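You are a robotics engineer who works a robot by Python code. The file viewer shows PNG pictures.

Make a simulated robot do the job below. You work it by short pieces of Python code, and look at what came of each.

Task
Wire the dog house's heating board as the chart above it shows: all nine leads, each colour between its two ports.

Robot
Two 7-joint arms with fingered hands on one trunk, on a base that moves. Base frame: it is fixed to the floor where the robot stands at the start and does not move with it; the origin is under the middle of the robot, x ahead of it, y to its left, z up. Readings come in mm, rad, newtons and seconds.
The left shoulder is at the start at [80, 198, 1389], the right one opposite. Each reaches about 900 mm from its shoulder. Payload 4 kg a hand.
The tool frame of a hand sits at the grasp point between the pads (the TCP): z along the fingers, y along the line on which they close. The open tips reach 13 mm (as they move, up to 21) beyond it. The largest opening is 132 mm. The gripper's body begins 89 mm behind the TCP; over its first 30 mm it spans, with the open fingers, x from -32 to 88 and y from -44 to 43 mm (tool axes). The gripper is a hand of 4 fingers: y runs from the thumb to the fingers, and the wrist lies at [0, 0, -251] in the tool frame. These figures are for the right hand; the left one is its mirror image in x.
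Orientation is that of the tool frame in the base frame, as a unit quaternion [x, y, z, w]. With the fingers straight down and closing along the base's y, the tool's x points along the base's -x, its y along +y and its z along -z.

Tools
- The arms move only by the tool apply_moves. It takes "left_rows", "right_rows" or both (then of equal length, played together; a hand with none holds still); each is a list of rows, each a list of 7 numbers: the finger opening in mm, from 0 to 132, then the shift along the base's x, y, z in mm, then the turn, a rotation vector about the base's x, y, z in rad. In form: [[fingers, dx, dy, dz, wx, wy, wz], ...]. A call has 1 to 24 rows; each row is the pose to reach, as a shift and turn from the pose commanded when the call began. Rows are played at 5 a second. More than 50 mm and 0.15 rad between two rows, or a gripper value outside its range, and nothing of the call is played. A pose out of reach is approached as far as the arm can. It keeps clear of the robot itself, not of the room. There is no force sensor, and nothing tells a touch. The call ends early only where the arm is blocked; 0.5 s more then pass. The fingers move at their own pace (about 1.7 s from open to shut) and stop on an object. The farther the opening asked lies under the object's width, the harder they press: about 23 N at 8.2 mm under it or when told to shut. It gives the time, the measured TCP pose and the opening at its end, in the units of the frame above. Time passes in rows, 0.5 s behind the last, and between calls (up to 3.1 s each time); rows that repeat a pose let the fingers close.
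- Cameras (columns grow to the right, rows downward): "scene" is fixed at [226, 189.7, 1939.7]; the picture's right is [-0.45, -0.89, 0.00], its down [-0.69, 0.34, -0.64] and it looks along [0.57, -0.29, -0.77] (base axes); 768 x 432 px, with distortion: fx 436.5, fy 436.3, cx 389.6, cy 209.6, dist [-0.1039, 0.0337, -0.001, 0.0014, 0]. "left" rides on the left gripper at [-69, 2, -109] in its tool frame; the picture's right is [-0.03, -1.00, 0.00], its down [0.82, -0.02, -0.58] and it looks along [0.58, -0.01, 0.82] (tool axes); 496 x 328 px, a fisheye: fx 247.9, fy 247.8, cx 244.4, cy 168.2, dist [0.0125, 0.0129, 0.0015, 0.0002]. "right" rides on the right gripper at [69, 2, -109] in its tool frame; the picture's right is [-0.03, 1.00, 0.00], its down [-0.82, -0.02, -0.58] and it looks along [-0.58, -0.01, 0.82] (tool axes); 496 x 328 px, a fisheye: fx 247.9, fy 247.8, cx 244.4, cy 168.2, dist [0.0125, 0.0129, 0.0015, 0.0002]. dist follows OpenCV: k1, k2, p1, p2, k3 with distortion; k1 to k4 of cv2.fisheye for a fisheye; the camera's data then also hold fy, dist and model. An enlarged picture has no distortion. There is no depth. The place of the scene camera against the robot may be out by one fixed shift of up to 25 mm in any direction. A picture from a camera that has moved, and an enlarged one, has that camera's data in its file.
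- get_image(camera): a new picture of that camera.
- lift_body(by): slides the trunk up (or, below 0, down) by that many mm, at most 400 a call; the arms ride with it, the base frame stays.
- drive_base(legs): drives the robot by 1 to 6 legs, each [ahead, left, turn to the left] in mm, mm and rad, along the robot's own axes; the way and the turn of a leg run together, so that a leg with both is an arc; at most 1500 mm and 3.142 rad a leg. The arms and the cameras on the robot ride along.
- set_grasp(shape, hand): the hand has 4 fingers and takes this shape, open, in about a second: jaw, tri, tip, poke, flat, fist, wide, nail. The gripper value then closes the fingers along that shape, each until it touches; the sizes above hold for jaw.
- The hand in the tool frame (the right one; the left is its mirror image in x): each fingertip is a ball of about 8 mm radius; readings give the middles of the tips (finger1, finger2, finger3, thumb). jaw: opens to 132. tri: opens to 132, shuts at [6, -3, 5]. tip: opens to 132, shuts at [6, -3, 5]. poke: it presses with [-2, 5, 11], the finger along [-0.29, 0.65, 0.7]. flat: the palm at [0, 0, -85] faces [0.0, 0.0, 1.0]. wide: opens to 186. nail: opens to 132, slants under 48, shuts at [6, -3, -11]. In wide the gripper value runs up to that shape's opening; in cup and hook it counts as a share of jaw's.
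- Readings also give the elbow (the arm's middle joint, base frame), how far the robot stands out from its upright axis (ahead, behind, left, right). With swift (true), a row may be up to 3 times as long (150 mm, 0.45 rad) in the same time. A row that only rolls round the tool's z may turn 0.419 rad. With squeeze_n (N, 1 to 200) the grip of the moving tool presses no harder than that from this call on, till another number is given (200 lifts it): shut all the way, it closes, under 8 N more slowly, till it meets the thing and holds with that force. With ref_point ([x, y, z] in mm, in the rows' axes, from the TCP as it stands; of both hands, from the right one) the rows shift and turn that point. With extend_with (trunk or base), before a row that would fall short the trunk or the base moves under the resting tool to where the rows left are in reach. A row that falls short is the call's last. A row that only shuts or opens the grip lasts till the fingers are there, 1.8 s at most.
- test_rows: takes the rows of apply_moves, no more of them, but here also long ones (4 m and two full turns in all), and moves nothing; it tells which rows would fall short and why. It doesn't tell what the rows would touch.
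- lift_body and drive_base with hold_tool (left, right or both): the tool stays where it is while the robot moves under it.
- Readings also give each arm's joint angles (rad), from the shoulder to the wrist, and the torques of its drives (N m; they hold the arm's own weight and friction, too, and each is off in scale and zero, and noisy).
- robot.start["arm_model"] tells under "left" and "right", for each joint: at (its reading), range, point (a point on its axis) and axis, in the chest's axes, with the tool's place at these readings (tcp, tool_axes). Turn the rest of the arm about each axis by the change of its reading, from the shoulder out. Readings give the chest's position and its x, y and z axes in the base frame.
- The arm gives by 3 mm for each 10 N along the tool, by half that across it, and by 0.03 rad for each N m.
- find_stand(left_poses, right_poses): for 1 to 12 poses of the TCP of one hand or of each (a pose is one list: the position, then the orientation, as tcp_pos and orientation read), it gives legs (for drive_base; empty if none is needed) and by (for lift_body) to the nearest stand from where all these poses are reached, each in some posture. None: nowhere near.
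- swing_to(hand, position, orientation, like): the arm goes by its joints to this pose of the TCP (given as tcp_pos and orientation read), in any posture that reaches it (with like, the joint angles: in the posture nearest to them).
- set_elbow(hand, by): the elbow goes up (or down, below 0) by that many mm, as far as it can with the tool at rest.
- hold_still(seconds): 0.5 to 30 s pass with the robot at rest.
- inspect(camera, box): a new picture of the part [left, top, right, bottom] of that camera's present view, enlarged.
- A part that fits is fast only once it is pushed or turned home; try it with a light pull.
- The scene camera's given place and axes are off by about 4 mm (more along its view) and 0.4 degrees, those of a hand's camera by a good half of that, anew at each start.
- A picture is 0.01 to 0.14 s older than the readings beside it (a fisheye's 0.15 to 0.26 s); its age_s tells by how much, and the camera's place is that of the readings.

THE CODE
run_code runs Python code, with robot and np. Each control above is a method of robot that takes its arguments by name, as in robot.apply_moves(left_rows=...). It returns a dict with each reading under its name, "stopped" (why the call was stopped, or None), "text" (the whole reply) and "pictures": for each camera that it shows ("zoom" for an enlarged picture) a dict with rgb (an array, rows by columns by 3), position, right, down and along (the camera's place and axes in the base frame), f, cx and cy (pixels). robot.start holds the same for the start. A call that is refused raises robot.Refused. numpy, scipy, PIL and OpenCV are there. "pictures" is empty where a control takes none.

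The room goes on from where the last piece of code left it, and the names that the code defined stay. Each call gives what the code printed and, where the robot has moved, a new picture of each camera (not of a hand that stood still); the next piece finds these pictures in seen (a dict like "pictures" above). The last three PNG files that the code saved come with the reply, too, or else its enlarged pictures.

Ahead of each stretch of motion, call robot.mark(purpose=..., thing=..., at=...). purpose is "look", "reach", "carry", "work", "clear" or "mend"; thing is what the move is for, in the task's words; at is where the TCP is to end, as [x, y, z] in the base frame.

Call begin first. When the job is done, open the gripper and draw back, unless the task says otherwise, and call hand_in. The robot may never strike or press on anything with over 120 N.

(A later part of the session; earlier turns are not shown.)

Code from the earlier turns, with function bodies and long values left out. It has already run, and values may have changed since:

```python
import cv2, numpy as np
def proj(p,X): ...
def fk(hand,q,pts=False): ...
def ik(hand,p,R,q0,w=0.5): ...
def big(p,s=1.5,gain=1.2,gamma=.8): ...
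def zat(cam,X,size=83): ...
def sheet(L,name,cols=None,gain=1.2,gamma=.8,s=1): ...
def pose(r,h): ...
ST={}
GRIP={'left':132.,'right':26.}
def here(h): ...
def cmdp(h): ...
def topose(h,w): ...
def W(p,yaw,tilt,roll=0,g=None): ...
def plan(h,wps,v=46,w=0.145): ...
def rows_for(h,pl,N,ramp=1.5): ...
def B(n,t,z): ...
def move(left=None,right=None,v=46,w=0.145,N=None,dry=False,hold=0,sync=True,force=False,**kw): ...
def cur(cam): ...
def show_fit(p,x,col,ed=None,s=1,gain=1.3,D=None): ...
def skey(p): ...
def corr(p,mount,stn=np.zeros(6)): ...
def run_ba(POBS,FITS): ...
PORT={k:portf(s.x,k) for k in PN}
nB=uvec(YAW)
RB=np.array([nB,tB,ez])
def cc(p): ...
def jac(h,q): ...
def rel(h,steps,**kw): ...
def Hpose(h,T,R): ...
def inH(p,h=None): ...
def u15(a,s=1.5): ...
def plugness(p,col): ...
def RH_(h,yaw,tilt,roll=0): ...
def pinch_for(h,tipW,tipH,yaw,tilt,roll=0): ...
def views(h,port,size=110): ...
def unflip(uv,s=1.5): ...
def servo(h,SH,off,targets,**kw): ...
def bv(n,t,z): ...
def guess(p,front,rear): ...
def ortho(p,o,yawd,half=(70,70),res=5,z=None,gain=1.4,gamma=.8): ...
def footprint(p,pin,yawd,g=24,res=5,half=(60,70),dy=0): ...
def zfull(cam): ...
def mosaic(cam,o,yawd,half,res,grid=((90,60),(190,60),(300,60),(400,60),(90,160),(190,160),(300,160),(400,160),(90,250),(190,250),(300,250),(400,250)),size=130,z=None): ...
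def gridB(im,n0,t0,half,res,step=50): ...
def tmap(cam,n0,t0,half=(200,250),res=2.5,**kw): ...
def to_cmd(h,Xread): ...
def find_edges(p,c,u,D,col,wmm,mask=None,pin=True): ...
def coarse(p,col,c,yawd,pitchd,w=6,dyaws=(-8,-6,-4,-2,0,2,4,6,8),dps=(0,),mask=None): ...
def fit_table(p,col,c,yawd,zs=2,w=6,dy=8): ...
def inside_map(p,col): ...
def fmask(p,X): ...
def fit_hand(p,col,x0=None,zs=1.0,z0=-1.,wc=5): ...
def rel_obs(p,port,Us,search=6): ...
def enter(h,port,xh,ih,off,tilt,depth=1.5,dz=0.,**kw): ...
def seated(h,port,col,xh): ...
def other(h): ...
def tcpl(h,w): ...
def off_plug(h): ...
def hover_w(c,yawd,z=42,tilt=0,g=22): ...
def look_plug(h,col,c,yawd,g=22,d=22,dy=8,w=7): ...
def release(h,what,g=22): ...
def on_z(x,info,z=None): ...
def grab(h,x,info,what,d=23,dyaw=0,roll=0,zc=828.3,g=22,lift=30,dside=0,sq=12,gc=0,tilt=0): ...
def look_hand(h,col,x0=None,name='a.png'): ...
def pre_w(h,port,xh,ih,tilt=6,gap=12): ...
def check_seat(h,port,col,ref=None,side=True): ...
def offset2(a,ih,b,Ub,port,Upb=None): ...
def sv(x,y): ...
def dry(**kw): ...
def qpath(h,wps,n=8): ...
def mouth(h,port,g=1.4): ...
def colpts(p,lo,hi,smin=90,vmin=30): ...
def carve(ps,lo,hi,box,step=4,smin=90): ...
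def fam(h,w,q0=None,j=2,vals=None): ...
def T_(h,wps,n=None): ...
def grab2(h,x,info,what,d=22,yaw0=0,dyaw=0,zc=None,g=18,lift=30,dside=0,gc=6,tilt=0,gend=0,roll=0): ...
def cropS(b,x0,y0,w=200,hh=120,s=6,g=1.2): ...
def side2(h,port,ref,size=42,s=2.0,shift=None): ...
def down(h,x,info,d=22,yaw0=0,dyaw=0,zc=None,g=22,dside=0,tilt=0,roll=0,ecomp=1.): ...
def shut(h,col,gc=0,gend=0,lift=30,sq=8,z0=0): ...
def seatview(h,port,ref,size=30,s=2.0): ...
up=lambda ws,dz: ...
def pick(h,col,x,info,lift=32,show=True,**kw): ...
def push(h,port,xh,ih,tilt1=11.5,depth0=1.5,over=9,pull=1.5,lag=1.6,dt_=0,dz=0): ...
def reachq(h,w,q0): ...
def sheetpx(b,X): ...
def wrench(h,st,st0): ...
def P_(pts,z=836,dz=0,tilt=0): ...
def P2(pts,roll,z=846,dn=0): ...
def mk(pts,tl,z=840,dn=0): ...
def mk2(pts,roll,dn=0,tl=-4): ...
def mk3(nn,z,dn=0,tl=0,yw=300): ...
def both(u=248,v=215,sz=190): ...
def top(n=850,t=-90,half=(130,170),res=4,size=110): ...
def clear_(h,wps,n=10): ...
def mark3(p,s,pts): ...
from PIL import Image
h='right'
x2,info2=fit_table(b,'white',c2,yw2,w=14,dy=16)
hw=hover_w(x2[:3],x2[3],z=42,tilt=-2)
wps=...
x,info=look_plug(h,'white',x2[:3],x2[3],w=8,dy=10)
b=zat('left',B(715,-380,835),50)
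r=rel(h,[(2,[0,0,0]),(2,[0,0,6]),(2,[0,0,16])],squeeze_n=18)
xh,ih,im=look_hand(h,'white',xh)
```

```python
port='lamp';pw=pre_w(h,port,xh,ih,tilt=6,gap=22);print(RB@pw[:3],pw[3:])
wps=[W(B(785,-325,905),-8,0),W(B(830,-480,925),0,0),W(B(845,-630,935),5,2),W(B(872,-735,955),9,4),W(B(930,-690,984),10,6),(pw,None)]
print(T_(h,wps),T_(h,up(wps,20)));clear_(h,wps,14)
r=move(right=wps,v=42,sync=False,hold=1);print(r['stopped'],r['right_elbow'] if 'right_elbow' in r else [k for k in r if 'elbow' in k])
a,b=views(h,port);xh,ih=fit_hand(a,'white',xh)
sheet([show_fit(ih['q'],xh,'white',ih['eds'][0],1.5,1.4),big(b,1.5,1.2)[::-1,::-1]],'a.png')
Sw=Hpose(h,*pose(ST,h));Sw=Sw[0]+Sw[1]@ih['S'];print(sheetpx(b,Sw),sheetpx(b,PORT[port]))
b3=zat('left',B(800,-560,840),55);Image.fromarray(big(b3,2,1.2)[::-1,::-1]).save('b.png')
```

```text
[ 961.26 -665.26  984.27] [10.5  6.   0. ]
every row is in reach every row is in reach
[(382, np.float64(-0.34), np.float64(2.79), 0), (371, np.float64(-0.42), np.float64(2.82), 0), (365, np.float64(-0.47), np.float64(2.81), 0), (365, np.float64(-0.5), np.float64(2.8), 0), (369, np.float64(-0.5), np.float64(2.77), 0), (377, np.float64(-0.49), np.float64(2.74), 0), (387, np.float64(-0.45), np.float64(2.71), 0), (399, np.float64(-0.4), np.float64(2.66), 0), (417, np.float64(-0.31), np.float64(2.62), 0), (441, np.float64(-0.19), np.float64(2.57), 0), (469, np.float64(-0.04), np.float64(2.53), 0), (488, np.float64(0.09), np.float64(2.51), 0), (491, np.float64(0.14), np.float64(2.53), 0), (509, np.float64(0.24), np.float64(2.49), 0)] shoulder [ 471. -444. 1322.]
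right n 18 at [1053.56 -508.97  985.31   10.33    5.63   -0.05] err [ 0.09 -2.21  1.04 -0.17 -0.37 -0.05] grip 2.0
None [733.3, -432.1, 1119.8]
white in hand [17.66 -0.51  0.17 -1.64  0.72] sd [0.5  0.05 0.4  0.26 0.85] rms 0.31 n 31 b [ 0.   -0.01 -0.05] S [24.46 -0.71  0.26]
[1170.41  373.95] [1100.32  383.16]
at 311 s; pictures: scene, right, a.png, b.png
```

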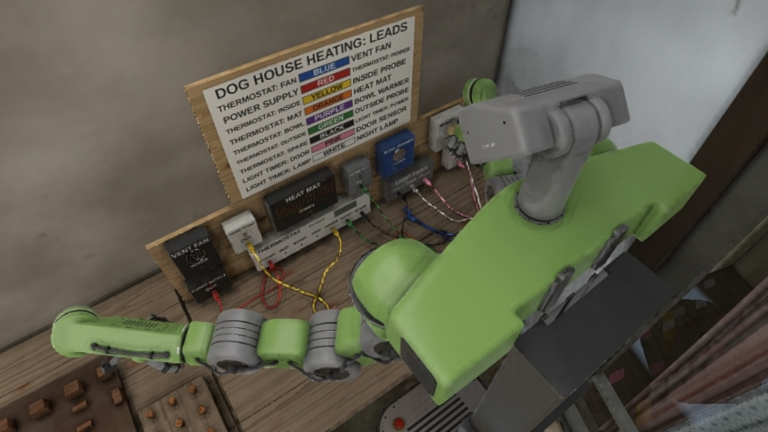

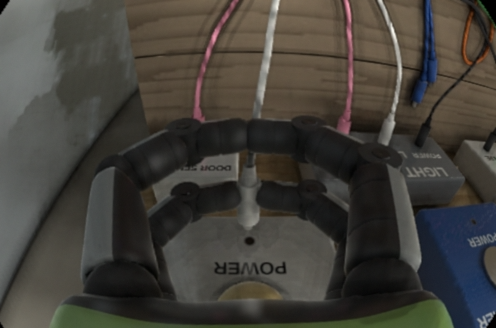

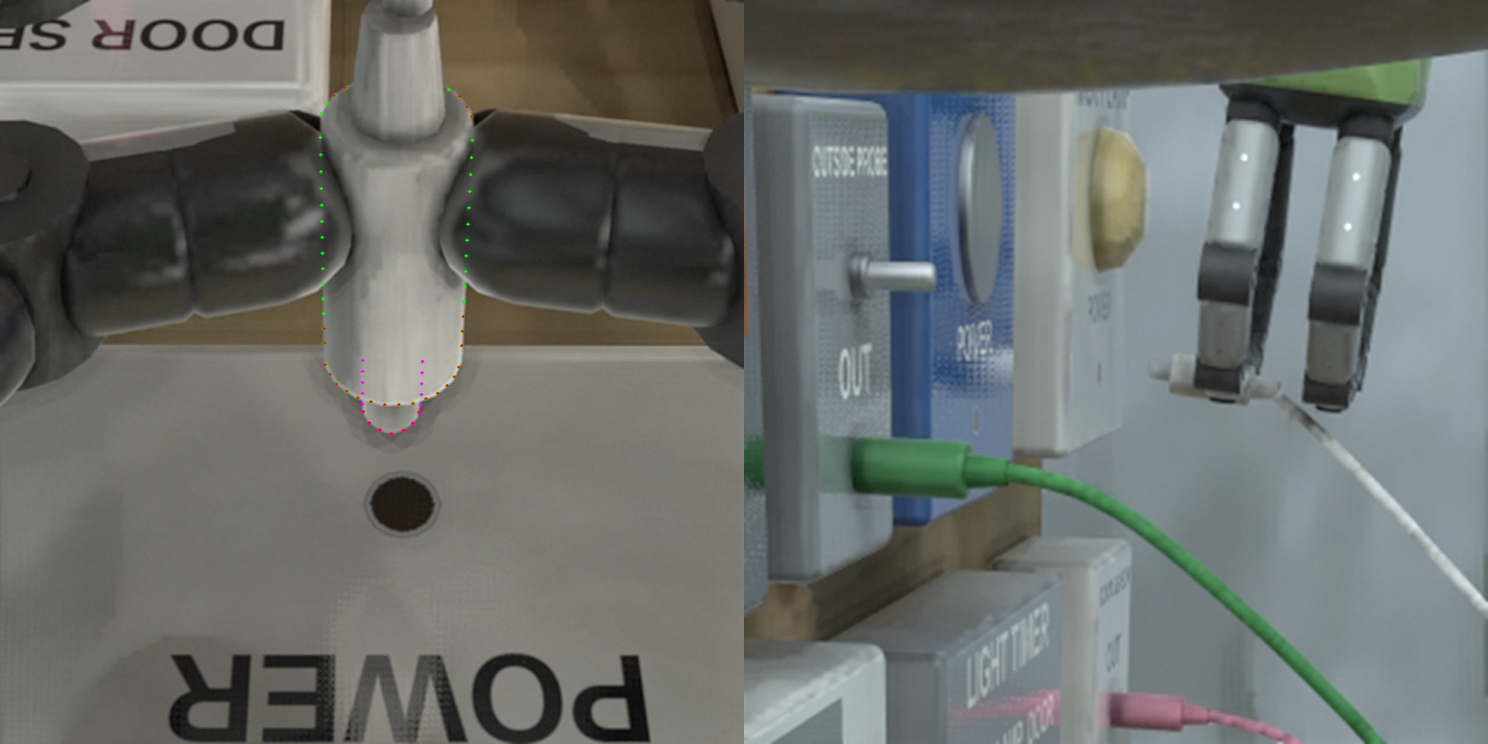

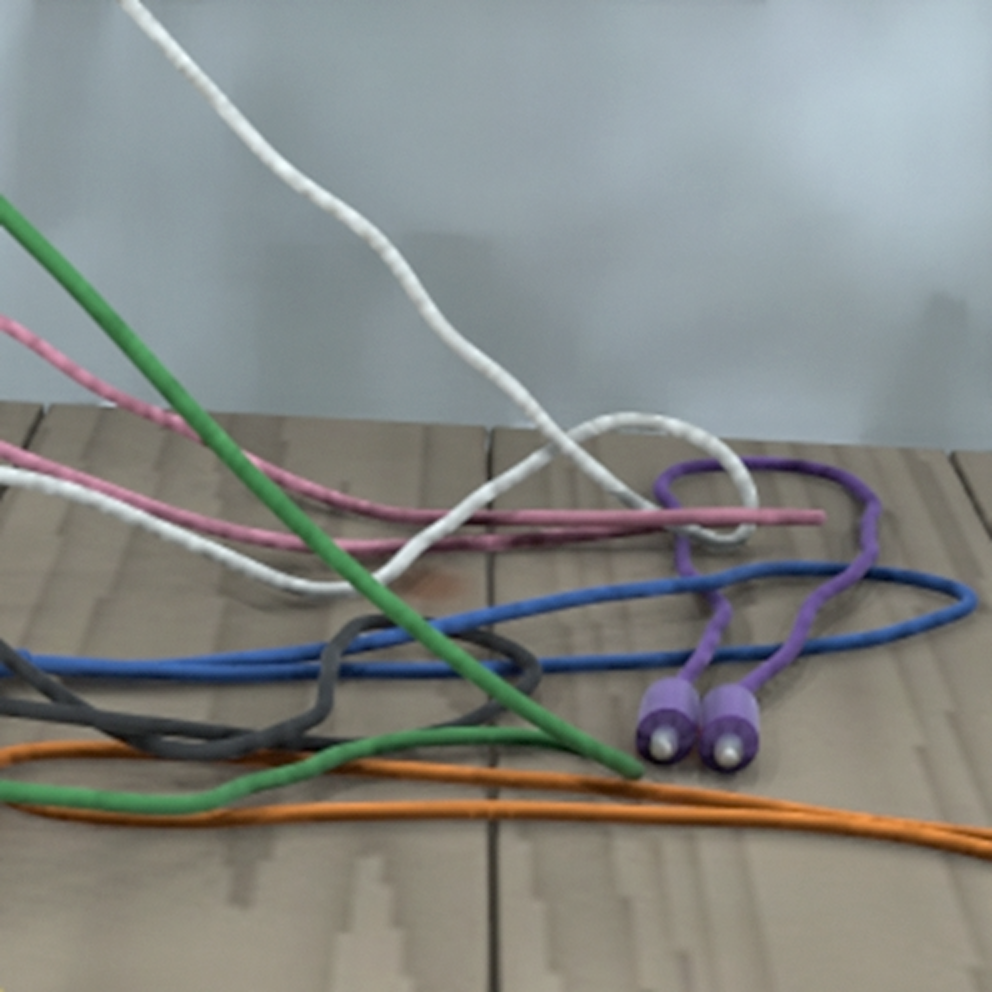

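```python
Image.fromarray(cropS(b,1070,320,240,110,6)).save('a.png')
```

```text
at 311 s; pictures: a.png
```

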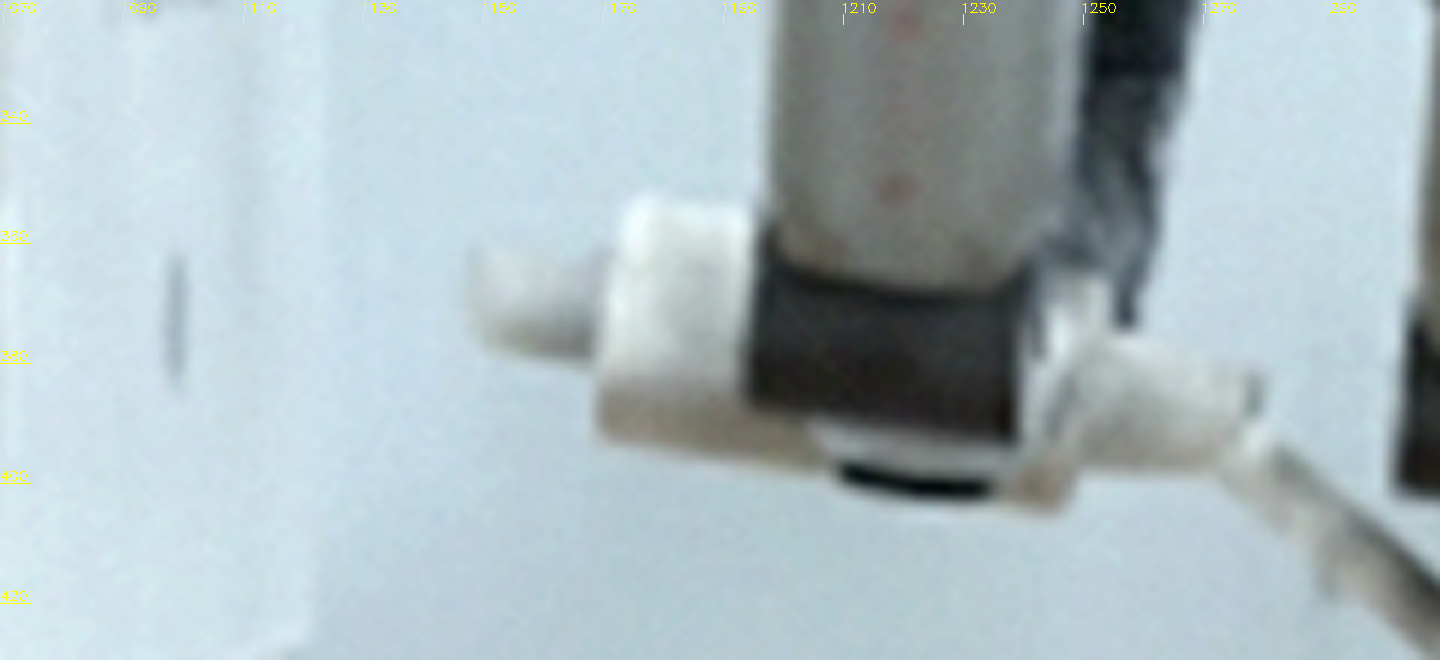

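```python
off=offset2(a,ih,b,sv(1154.6,370),port,sv(1099,373.5))
print([sheetpx(b,PORT[port]+bv(0,0,z)).round() for z in (0,50,100,120)])
cur('scene');s=zat('scene',PORT[port]+bv(0,0,70),70);q=cc(s);im=big(s,1.5,1.2).copy()
for z in (0,60,80,100,120):
    for t in (-55,0,55):
        u=(proj(q,PORT[port]+bv(0,t,z))+.5)*1.5-.5;cv2.circle(im,tuple(int(v) for v in u),2,(255,0,0),-1)
    cv2.putText(im,str(z),tuple(int(v) for v in u),0,.5,(255,255,0))
Image.fromarray(im).save('a.png')
```

```text
own port r 3.25 e 0.025 cam shift [ 0.72 -0.37  1.12] mono [-24.08  -1.38   4.61]
side port r 3.28 e 0.202 cam shift [-0.56  0.1  -3.32] two views [-19.65  -1.31   1.22] [0.16, 0.16]
[array([1100.,  383.]), array([1104.,  221.]), array([1108.,   50.]), array([1110.,  -21.])]
at 311 s; pictures: a.png
```

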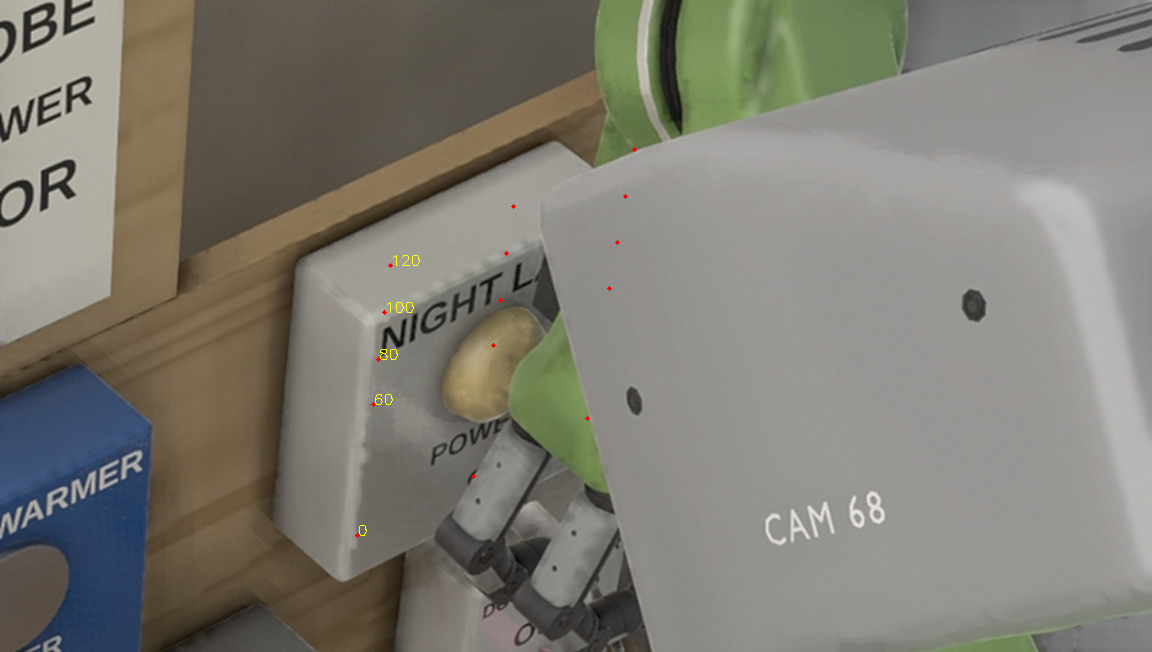

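```python
ih['S']=np.array([28.0,-.7,-3.0]);xh[4]=0.5
r=enter(h,port,xh,ih,off,2.0,depth=2.5)
a,b=mouth(h,port);Image.fromarray(cropS(b,1050,320,240,110,6)).save('b.png');print(r['right_fingertips'],RB@here(h)[:3])
```

```text
right at [1073.17 -503.54  986.34   10.44    1.74    0.19] err [-2.05 -1.48  1.33 -0.19 -0.26  0.19] grip 2.0 tq [-0.87, 22.18, 16.93, 9.03, 0.52, -0.27, 0.05]
[[18.3, 4.1, -13.0], [-18.3, 11.2, -11.4], [-18.6, -11.7, -10.9], [19.3, -5.6, -13.3]] [ 981.23 -665.16  986.34]
at 312 s; pictures: scene, right, a.png, b.png
```

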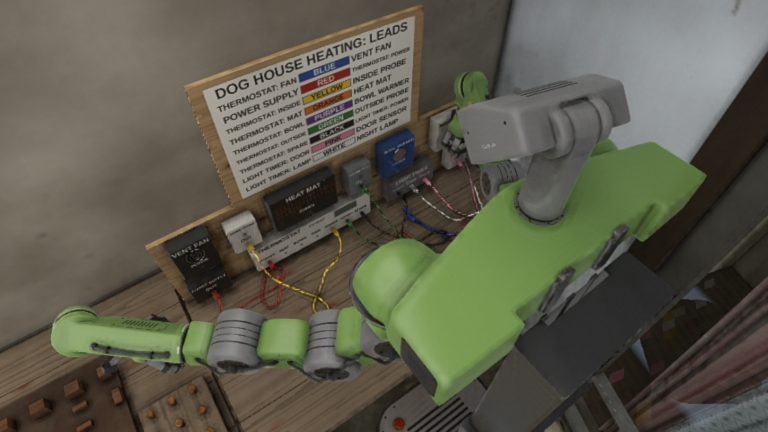

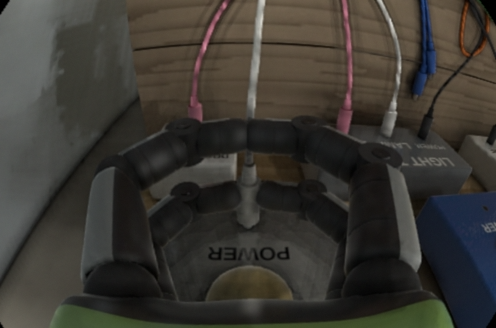

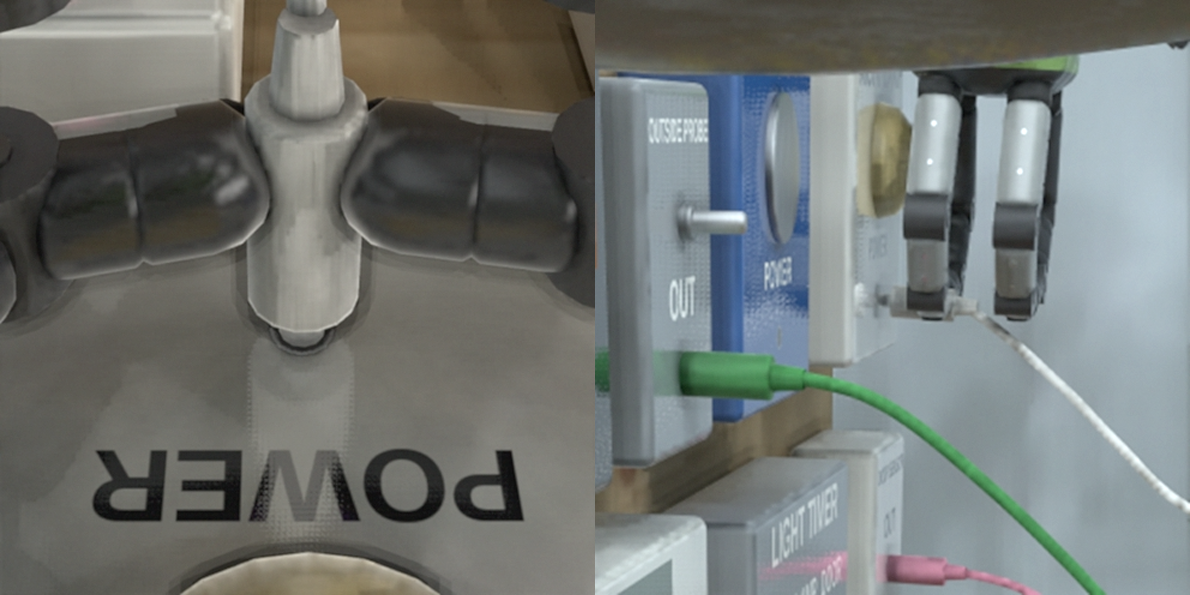

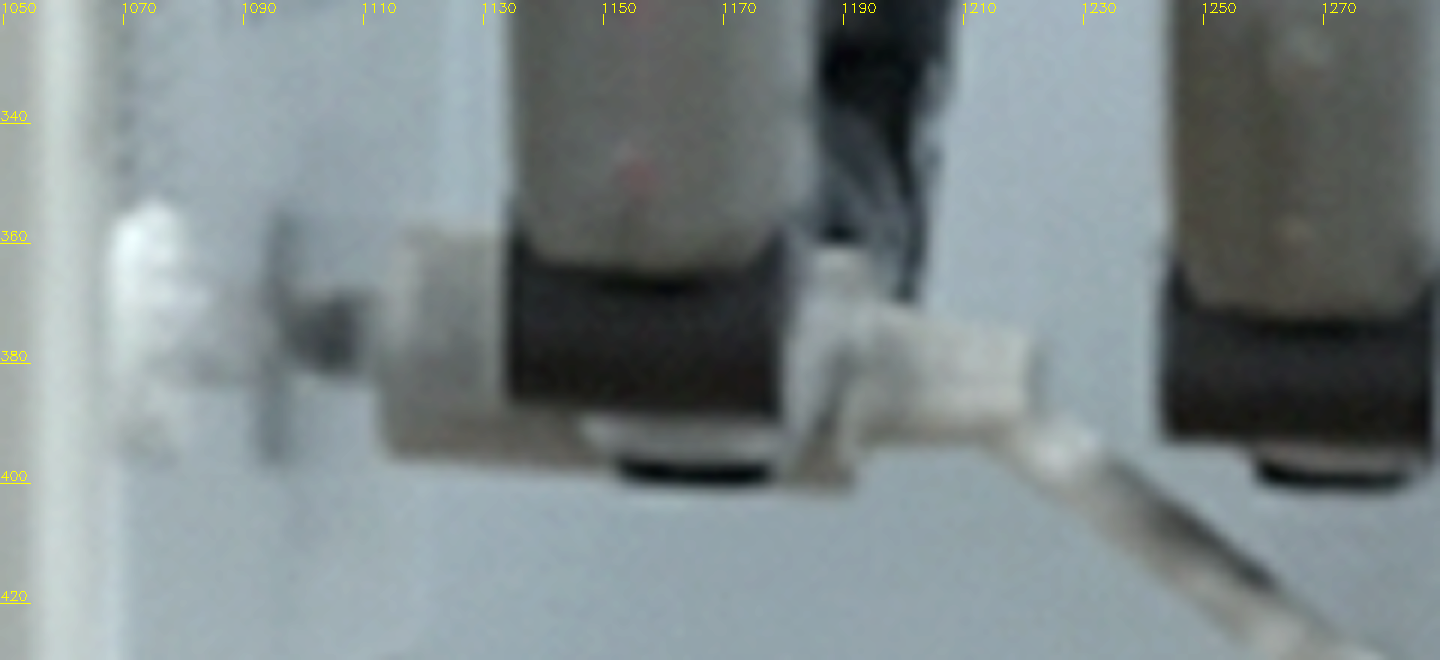

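```python
def home(h,gap,over=5.5,dz=1.0,dt=0.,dtilt=1.5,g=None):
    g=GRIP[h] if g is None else g;tot=gap+over;n=int(np.ceil(tot/2.9))
    st=([(g,[0,0,0])] if g!=GRIP[h] else [])+[(g,bv(tot*i/n,dt*i/n,dz*i/n),[0,dtilt*i/n,0]) for i in range(1,n+1)];st.append(st[-1])
    return rel(h,st,squeeze_n=30)
def tug(h,by=2.7):
    e=RB@(here(h)-cmdp(h))[:3];g=GRIP[h];return rel(h,[(g,bv(e[0]*.75,0,e[2]*.6)),(g,bv(e[0]-by,0,e[2]*.75))])
st0=dict(ST);r=home(h,5.9)
a,b=mouth(h,port);Image.fromarray(cropS(b,1050,320,240,110,6)).save('b.png');print(r['right_fingertips'],RB@here(h)[:3],wrench(h,ST,st0))
```

```text
right at [1079.82 -504.    986.33   10.33    3.      0.07] err [-6.66 -3.73  0.31 -0.31 -0.5   0.07] grip 1.2 tq [-4.33, 25.91, 19.01, 9.96, 1.26, -0.83, 0.05]
[[18.1, 5.1, -12.8], [-17.9, 11.4, -12.2], [-18.6, -11.7, -10.9], [17.6, -6.6, -12.1]] [ 987.72 -666.65  986.33] (array([11.36, -0.74, -0.58]), array([-1.35,  0.51,  0.43, -0.51, -0.12,  0.  , -0.02]))
at 314 s; pictures: scene, right, a.png, b.png
```

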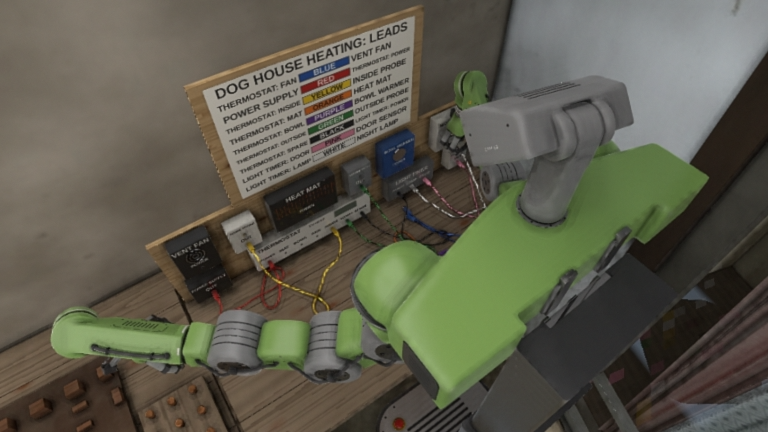

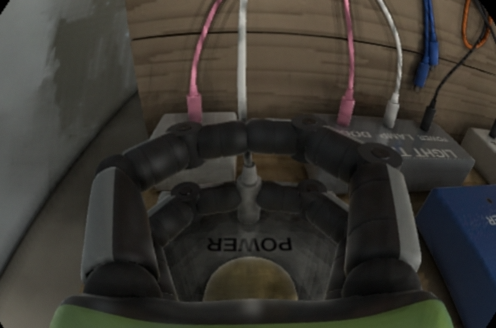

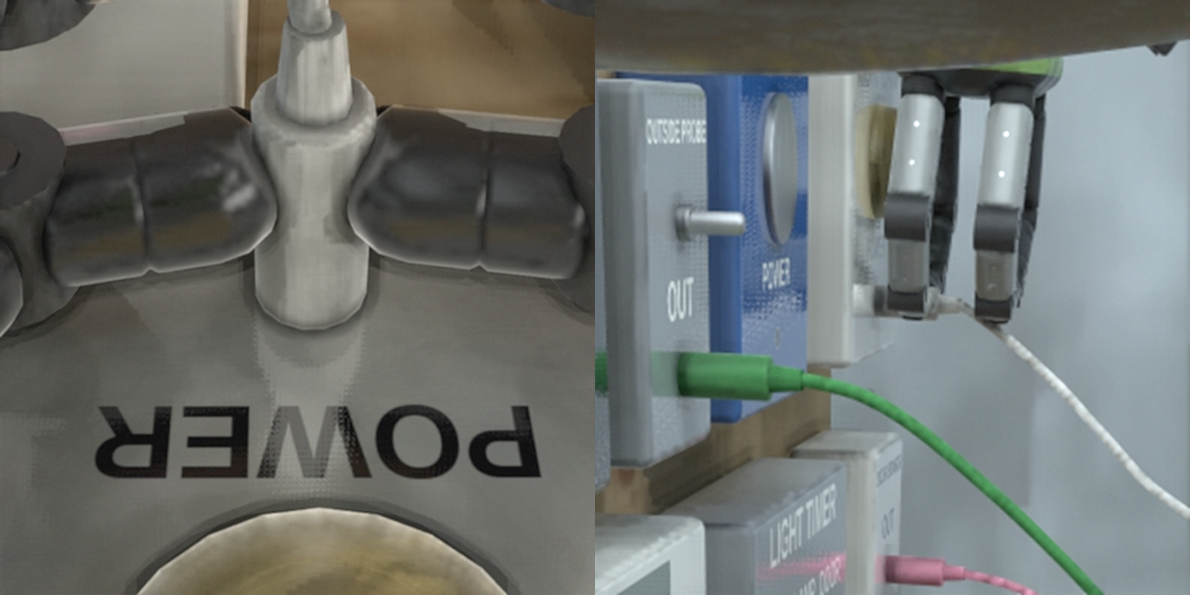

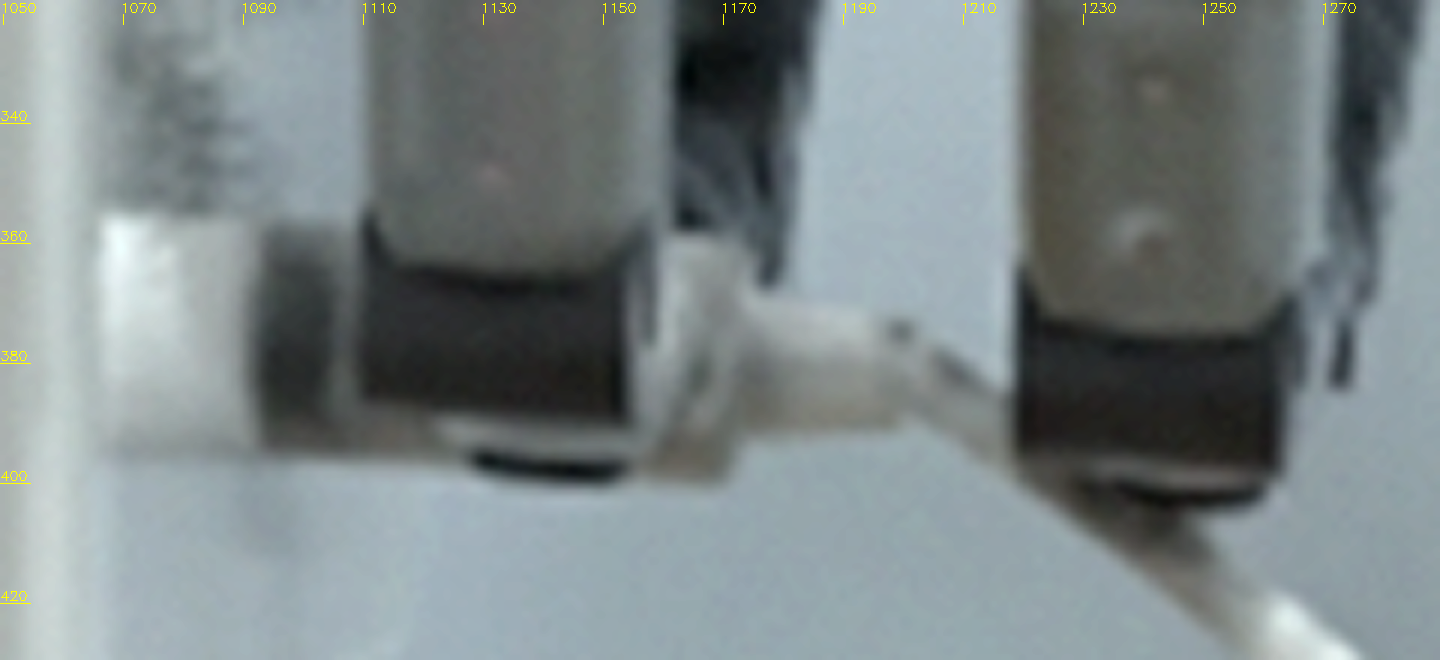

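```python
r=tug(h)
a,b=mouth(h,port);Image.fromarray(cropS(b,1050,320,240,110,6)).save('b.png');print(RB@here(h)[:3],wrench(h,ST,st0))
top(850,-520,half=(170,260),res=3.5,size=130);Image.open('b.png').save('c.png');Image.fromarray(cropS(b,1050,320,240,110,4)).save('b.png')
```

```text
right at [1077.72 -503.38  987.13   10.46    3.01    0.19] err [ 0.97 -1.57  0.88 -0.18 -0.49  0.19] grip 1.2 tq [0.95, 18.85, 15.06, 7.24, -0.17, 0.22, -0.04]
[ 985.74 -665.72  987.13] (array([-9.84,  0.96, -0.67]), array([ 0.15,  0.15,  0.12, -0.18,  0.01, -0.01, -0.07]))
at 315 s; pictures: scene, a.png, c.png, b.png
```

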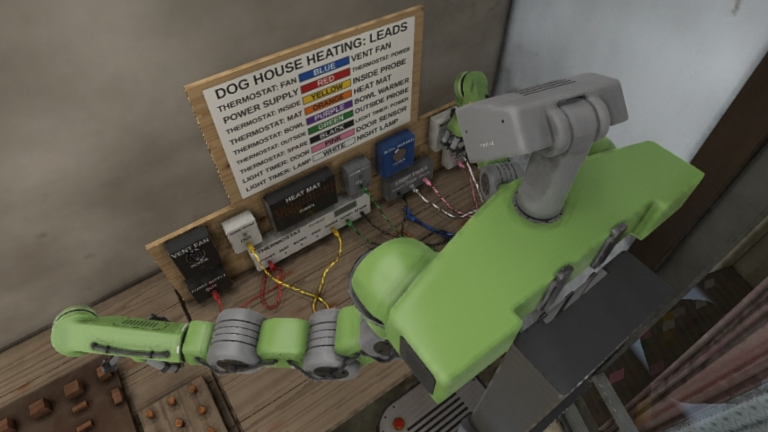

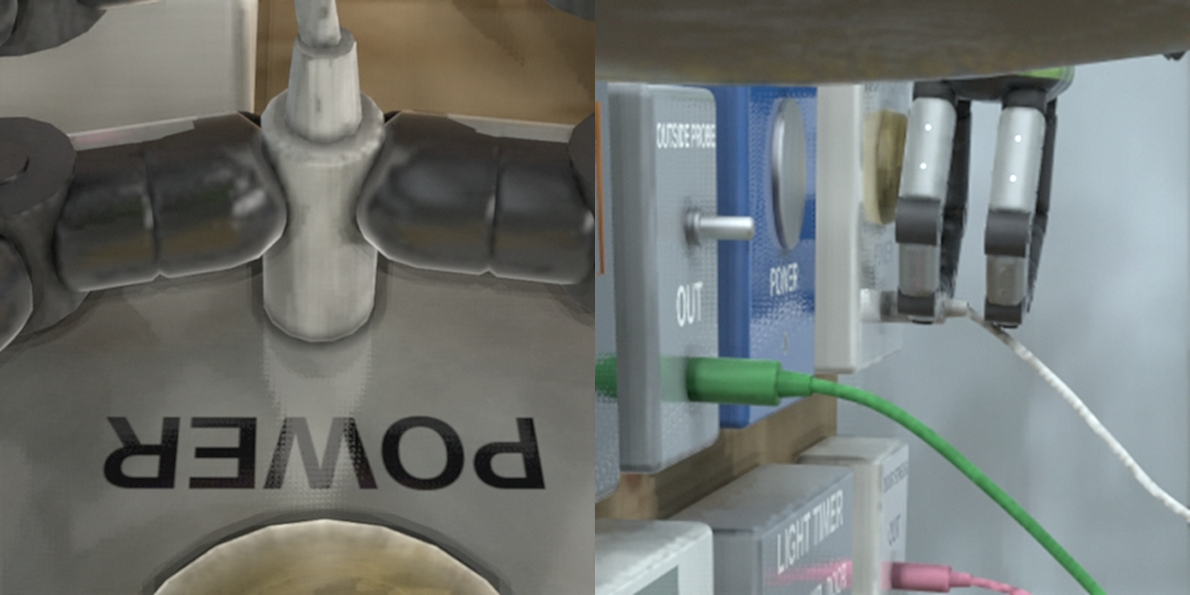

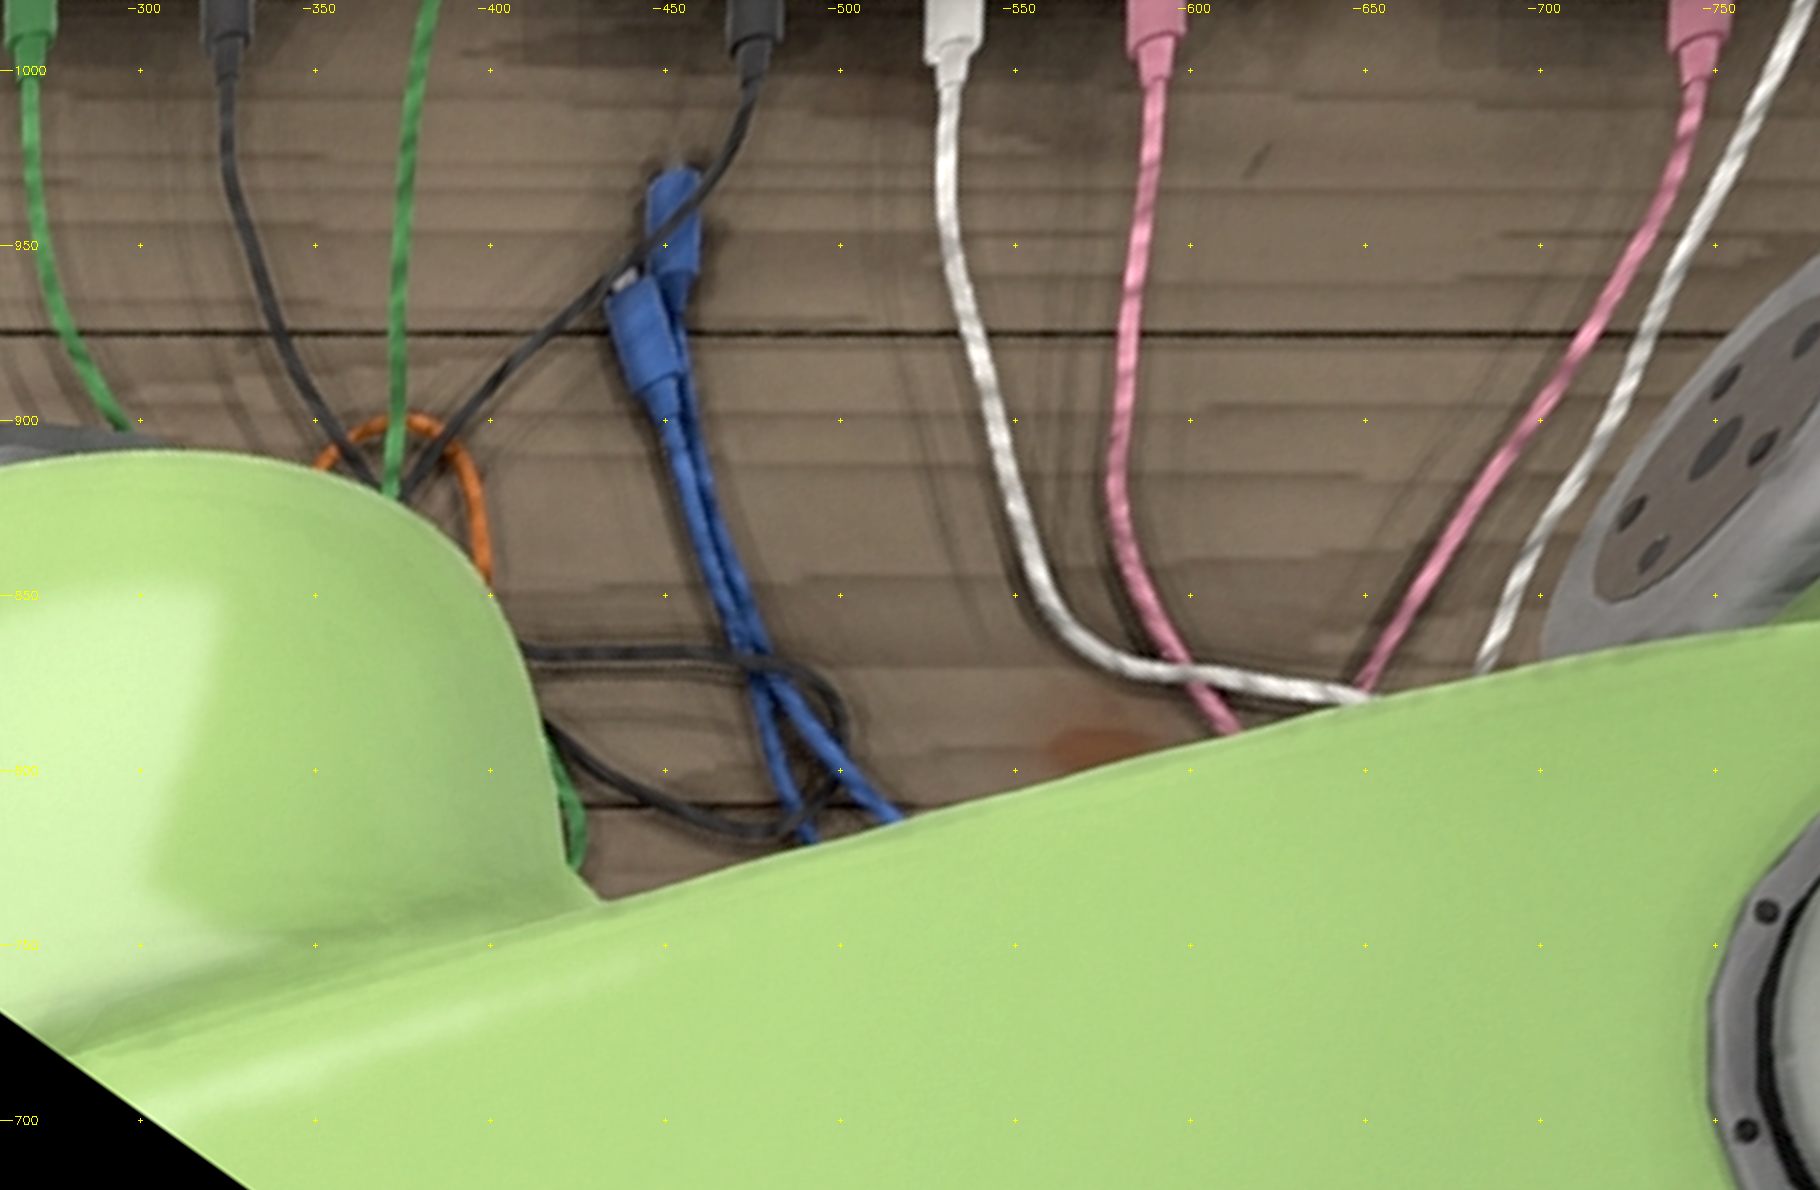

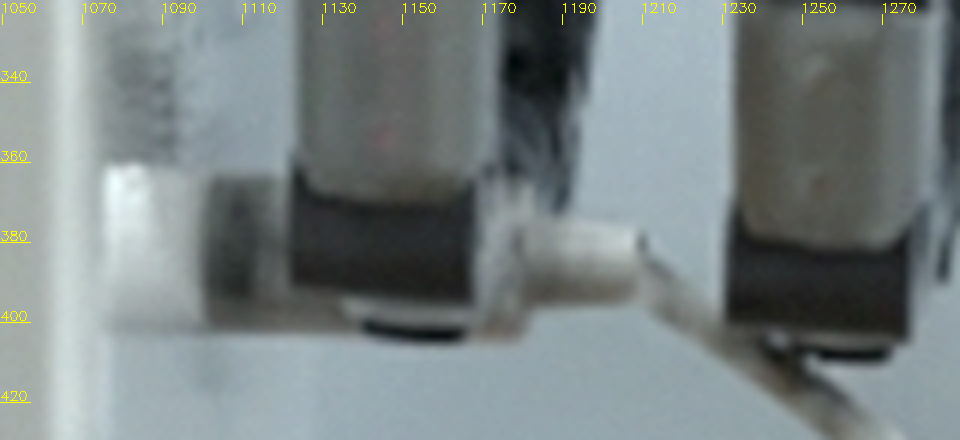

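```python
print([ (j['range']) for j in robot.start['arm_model']['right']['joints']] if 'joints' in robot.start['arm_model']['right'] else robot.start['arm_model']['right'])
hw=W(B(768,-548,880),64,0,g=22)
wps=[W(B(978,-666,1008),10,4,g=22),W(B(930,-610,1008),15,3),W(B(850,-555,955),38,0),W(B(790,-548,900),58,0),hw]
print(T_(h,wps),T_(h,up(wps,20)));clear_(h,wps,12)
print(ST['left_elbow'],RB@np.array(ST['left_elbow']))
```

```text
{'at': [0.21904, -0.67544, 1.22295, 1.49243, 1.92073, 2.78066, 0.1309], 'range': [[-1.8675, 1.8675], [-1.15192, 2.16421], [-0.45379, 1.65806], [0.03491, 2.56563], [-2.86234, 2.86234], [-2.86234, 2.86234], [-3.00197, 3.00197]], 'point': [[77.7, -196.8, 100.4], [77.9, -196.8, 0.4], [-24.4, -174.1, -130.9], [91.1, -199.8, -255.3], [192.0, -222.3, -243.2], [372.5, -262.4, -149.1], [372.7, -262.5, -219.1]], 'axis': [[0.0015, -0.0005, -1.0], [-0.2173, -0.9761, 0.0002], [-0.2173, -0.9761, 0.0002], [-0.2173, -0.9761, 0.0002], [0.87, -0.1936, 0.4535], [0.8597, 0.1127, -0.4982], [0.0023, -0.0005, -1.0]], 'slides': [False, False, False, False, False, False, False], 'tcp': [373.1, -262.6, -400.4], 'tool_axes': [[-1.0, 0.0002, -0.0023], [0.0002, 1.0, -0.0005], [0.0023, -0.0005, -1.0]]}
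every row is in reach every row is in reach
[(530, np.float64(0.38), np.float64(2.55), 0), (510, np.float64(0.28), np.float64(2.62), 0), (483, np.float64(0.13), np.float64(2.69), 0), (456, np.float64(-0.03), np.float64(2.74), 0), (434, np.float64(-0.18), np.float64(2.75), 0), (420, np.float64(-0.29), np.float64(2.73), 0), (408, np.float64(-0.38), np.float64(2.69), 0), (396, np.float64(-0.47), np.float64(2.63), 0), (386, np.float64(-0.54), np.float64(2.57), 0), (379, np.float64(-0.61), np.float64(2.51), 0), (373, np.float64(-0.67), np.float64(2.43), 0), (367, np.float64(-0.74), np.float64(2.35), 0)] shoulder [ 473. -446. 1321.]
[610.0, 272.8, 1199.5] [ 645.15  174.05 1199.5 ]
at 315 s; pictures: scene
```

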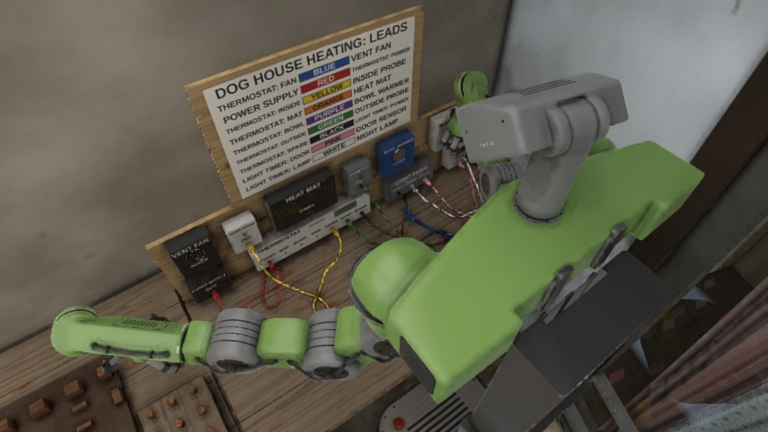

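```python
def cl2(h,wps,dz=0,n=14):
    pl=plan(h,wps);rows,D=rows_for(h,pl,n,.5);q=np.array(ST[h+'_joint angles']);Rc=np.array(ST['chest axes']);c=np.array(ST['chest position'])+[0,0,dz];o=[]
    for d in D:
        T,R=topose(h,d[:6]);q,e=ik(h,Rc@(T-c),Rc@R,q,.5);P=fk(h,q,True)[2];o.append('%s d%d j2 %.2f j3 %.2f j4 %.2f j5 %.2f j6 %.2f j7 %.2f e%d el%s'%(np.round(RB@d[:3]),np.linalg.norm(P[5]-P[1]),q[1],q[2],q[3],q[4],q[5],q[6],e,np.round(RB@(Rc.T@P[3]+c))))
    print('\n'.join(o))
print(np.round(ST['right_joint angles'],2))
dr=[W(B(770,-546,829),64,0),W(B(690,-665,885),64,0),W(B(690,-560,925),50,0),W(B(700,-400,935),30,0),W(B(700,-200,925),20,0),W(B(660,60,880),20,0)]
for dz in (0,80):
    print(dz);cl2(h,wps+dr,dz,30)
```

```text
[0.42 0.4  0.79 0.8  2.17 2.52 0.13]
0
[ 980. -666. 1006.] d526 j2 0.37 j3 0.87 j4 0.79 j5 2.13 j6 2.57 j7 0.09 e0 el[ 683. -544. 1143.]
[ 952. -636. 1008.] d490 j2 0.17 j3 1.08 j4 0.81 j5 2.05 j6 2.67 j7 -0.00 e0 el[ 656. -525. 1136.]
[ 920. -602. 1007.] d453 j2 -0.05 j3 1.29 j4 0.83 j5 1.98 j6 2.74 j7 -0.10 e0 el[ 625. -504. 1132.]
[ 891. -576.  990.] d427 j2 -0.23 j3 1.39 j4 0.89 j5 1.98 j6 2.74 j7 -0.21 e0 el[ 596. -489. 1123.]
[ 866. -560.  969.] d410 j2 -0.36 j3 1.41 j4 0.97 j5 2.01 j6 2.69 j7 -0.30 e0 el[ 572. -478. 1111.]
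[ 840. -554.  947.] d393 j2 -0.48 j3 1.40 j4 1.07 j5 2.06 j6 2.62 j7 -0.39 e0 el[ 546. -471. 1099.]
[ 817. -551.  925.] d382 j2 -0.58 j3 1.37 j4 1.16 j5 2.13 j6 2.54 j7 -0.48 e0 el[ 522. -464. 1088.]
[ 792. -548.  902.] d373 j2 -0.67 j3 1.32 j4 1.24 j5 2.21 j6 2.44 j7 -0.57 e0 el[ 498. -456. 1078.]
[ 768. -548.  874.] d370 j2 -0.73 j3 1.26 j4 1.31 j5 2.29 j6 2.32 j7 -0.63 e0 el[ 476. -448. 1069.]
[ 770. -547.  829.] d397 j2 -0.67 j3 1.12 j4 1.29 j5 2.39 j6 2.16 j7 -0.53 e0 el[ 474. -447. 1054.]
[ 747. -584.  842.] d386 j2 -0.71 j3 1.18 j4 1.29 j5 2.37 j6 2.20 j7 -0.69 e0 el[ 472. -446. 1060.]
[ 724. -621.  856.] d379 j2 -0.74 j3 1.25 j4 1.27 j5 2.35 j6 2.23 j7 -0.85 e0 el[ 473. -447. 1068.]
[ 700. -656.  874.] d374 j2 -0.75 j3 1.32 j4 1.24 j5 2.32 j6 2.28 j7 -1.02 e0 el[ 478. -451. 1077.]
[ 686. -645.  901.] d344 j2 -0.87 j3 1.42 j4 1.31 j5 2.26 j6 2.37 j7 -1.04 e0 el[ 467. -440. 1088.]
[ 688. -603.  916.] d311 j2 -0.99 j3 1.43 j4 1.46 j5 2.21 j6 2.44 j7 -0.88 e0 el[ 445. -423. 1092.]
[ 690. -560.  925.] d284 j2 -1.07 j3 1.40 j4 1.60 j5 2.16 j6 2.49 j7 -0.68 e0 el[ 422. -415. 1093.]
[ 692. -516.  929.] d266 j2 -1.11 j3 1.33 j4 1.72 j5 2.12 j6 2.55 j7 -0.43 e0 el[ 401. -418. 1090.]
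[ 695. -473.  933.] d256 j2 -1.10 j3 1.27 j4 1.81 j5 2.07 j6 2.61 j7 -0.17 e0 el[ 389. -432. 1085.]
[ 699. -429.  935.] d254 j2 -1.05 j3 1.22 j4 1.84 j5 2.01 j6 2.68 j7 0.07 e0 el[ 391. -451. 1079.]
[ 701. -384.  935.] d261 j2 -0.99 j3 1.19 j4 1.83 j5 1.94 j6 2.76 j7 0.28 e0 el[ 404. -465. 1072.]
[ 702. -340.  934.] d276 j2 -0.90 j3 1.17 j4 1.79 j5 1.88 j6 2.83 j7 0.46 e0 el[ 426. -469. 1065.]
[ 702. -295.  932.] d297 j2 -0.81 j3 1.18 j4 1.70 j5 1.86 j6 2.84 j7 0.66 e0 el[ 449. -463. 1062.]
[ 702. -250.  929.] d323 j2 -0.70 j3 1.17 j4 1.59 j5 1.86 j6 2.84 j7 0.82 e0 el[ 472. -447. 1059.]
[ 700. -205.  925.] d352 j2 -0.56 j3 1.12 j4 1.50 j5 1.86 j6 2.84 j7 0.95 e0 el[ 493. -424. 1055.]
[ 697. -160.  921.] d384 j2 -0.40 j3 1.03 j4 1.42 j5 1.87 j6 2.83 j7 1.05 e0 el[ 510. -395. 1052.]
[ 693. -115.  915.] d418 j2 -0.22 j3 0.90 j4 1.37 j5 1.90 j6 2.80 j7 1.16 e0 el[ 524. -364. 1049.]
[686. -71. 908.] d454 j2 -0.04 j3 0.75 j4 1.31 j5 1.98 j6 2.72 j7 1.30 e0 el[ 533. -331. 1049.]
[679. -27. 900.] d490 j2 0.14 j3 0.59 j4 1.24 j5 2.08 j6 2.60 j7 1.46 e0 el[ 540. -299. 1053.]
[670.  17. 890.] d528 j2 0.31 j3 0.45 j4 1.14 j5 2.19 j6 2.45 j7 1.63 e0 el[ 543. -266. 1064.]
[660.  60. 880.] d566 j2 0.49 j3 0.31 j4 1.01 j5 2.31 j6 2.28 j7 1.80 e0 el[ 545. -232. 1082.]
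80
[ 980. -666. 1006.] d543 j2 0.36 j3 0.65 j4 0.88 j5 2.33 j6 2.30 j7 0.28 e0 el[ 672. -539. 1184.]
[ 952. -636. 1008.] d508 j2 0.17 j3 0.80 j4 0.97 j5 2.25 j6 2.41 j7 0.20 e0 el[ 645. -520. 1170.]
[ 920. -602. 1007.] d473 j2 -0.02 j3 0.94 j4 1.05 j5 2.18 j6 2.50 j7 0.09 e0 el[ 616. -501. 1160.]
[ 891. -576.  990.] d451 j2 -0.16 j3 1.00 j4 1.12 j5 2.16 j6 2.51 j7 -0.02 e0 el[ 588. -486. 1149.]
[ 866. -560.  969.] d438 j2 -0.27 j3 1.01 j4 1.18 j5 2.19 j6 2.47 j7 -0.12 e0 el[ 564. -476. 1139.]
[ 840. -554.  947.] d427 j2 -0.36 j3 1.00 j4 1.24 j5 2.24 j6 2.40 j7 -0.22 e0 el[ 539. -468. 1130.]
[ 817. -551.  925.] d420 j2 -0.44 j3 0.97 j4 1.30 j5 2.29 j6 2.31 j7 -0.32 e0 el[ 516. -462. 1123.]
[ 792. -548.  902.] d417 j2 -0.51 j3 0.94 j4 1.34 j5 2.36 j6 2.21 j7 -0.42 e0 el[ 493. -454. 1116.]
[ 768. -548.  874.] d420 j2 -0.55 j3 0.88 j4 1.37 j5 2.43 j6 2.10 j7 -0.49 e0 el[ 473. -447. 1111.]
[ 770. -547.  829.] d452 j2 -0.49 j3 0.77 j4 1.30 j5 2.52 j6 1.93 j7 -0.40 e0 el[ 476. -448. 1101.]
[ 747. -584.  842.] d440 j2 -0.53 j3 0.82 j4 1.32 j5 2.50 j6 1.97 j7 -0.56 e0 el[ 472. -446. 1105.]
[ 724. -621.  856.] d431 j2 -0.55 j3 0.87 j4 1.33 j5 2.47 j6 2.02 j7 -0.73 e0 el[ 473. -446. 1110.]
[ 700. -656.  874.] d423 j2 -0.56 j3 0.93 j4 1.32 j5 2.44 j6 2.08 j7 -0.89 e0 el[ 476. -450. 1115.]
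[ 686. -645.  901.] d392 j2 -0.67 j3 1.01 j4 1.40 j5 2.38 j6 2.17 j7 -0.91 e0 el[ 464. -437. 1123.]
[ 688. -603.  916.] d360 j2 -0.78 j3 1.03 j4 1.53 j5 2.35 j6 2.23 j7 -0.74 e0 el[ 441. -420. 1128.]
[ 690. -560.  925.] d335 j2 -0.86 j3 1.01 j4 1.65 j5 2.33 j6 2.26 j7 -0.51 e0 el[ 416. -412. 1130.]
[ 692. -516.  929.] d318 j2 -0.90 j3 0.96 j4 1.75 j5 2.31 j6 2.29 j7 -0.24 e0 el[ 394. -415. 1131.]
[ 695. -473.  933.] d309 j2 -0.90 j3 0.91 j4 1.82 j5 2.29 j6 2.31 j7 0.05 e0 el[ 380. -431. 1130.]
[ 699. -429.  935.] d307 j2 -0.88 j3 0.87 j4 1.86 j5 2.27 j6 2.35 j7 0.34 e0 el[ 379. -451. 1125.]
[ 701. -384.  935.] d313 j2 -0.82 j3 0.84 j4 1.86 j5 2.24 j6 2.39 j7 0.58 e0 el[ 392. -468. 1119.]
[ 702. -340.  934.] d325 j2 -0.74 j3 0.81 j4 1.83 j5 2.21 j6 2.42 j7 0.80 e0 el[ 413. -475. 1112.]
[ 702. -295.  932.] d344 j2 -0.64 j3 0.78 j4 1.77 j5 2.19 j6 2.45 j7 0.98 e0 el[ 438. -470. 1105.]
[ 702. -250.  929.] d367 j2 -0.53 j3 0.75 j4 1.70 j5 2.18 j6 2.47 j7 1.14 e0 el[ 463. -456. 1100.]
[ 700. -205.  925.] d394 j2 -0.41 j3 0.71 j4 1.62 j5 2.18 j6 2.47 j7 1.27 e0 el[ 484. -433. 1097.]
[ 697. -160.  921.] d423 j2 -0.28 j3 0.66 j4 1.52 j5 2.20 j6 2.44 j7 1.38 e0 el[ 502. -406. 1097.]
[ 693. -115.  915.] d455 j2 -0.14 j3 0.59 j4 1.42 j5 2.24 j6 2.39 j7 1.49 e0 el[ 516. -376. 1099.]
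[686. -71. 908.] d490 j2 0.01 j3 0.51 j4 1.31 j5 2.29 j6 2.31 j7 1.61 e0 el[ 527. -343. 1105.]
[679. -27. 900.] d525 j2 0.17 j3 0.41 j4 1.19 j5 2.36 j6 2.21 j7 1.74 e0 el[ 535. -309. 1115.]
[670.  17. 890.] d562 j2 0.34 j3 0.31 j4 1.04 j5 2.43 j6 2.08 j7 1.87 e0 el[ 541. -273. 1130.]
[660.  60. 880.] d599 j2 0.55 j3 0.18 j4 0.85 j5 2.52 j6 1.92 j7 2.01 e0 el[ 545. -233. 1155.]
at 315 s; pictures: none, as the robot has not moved
```

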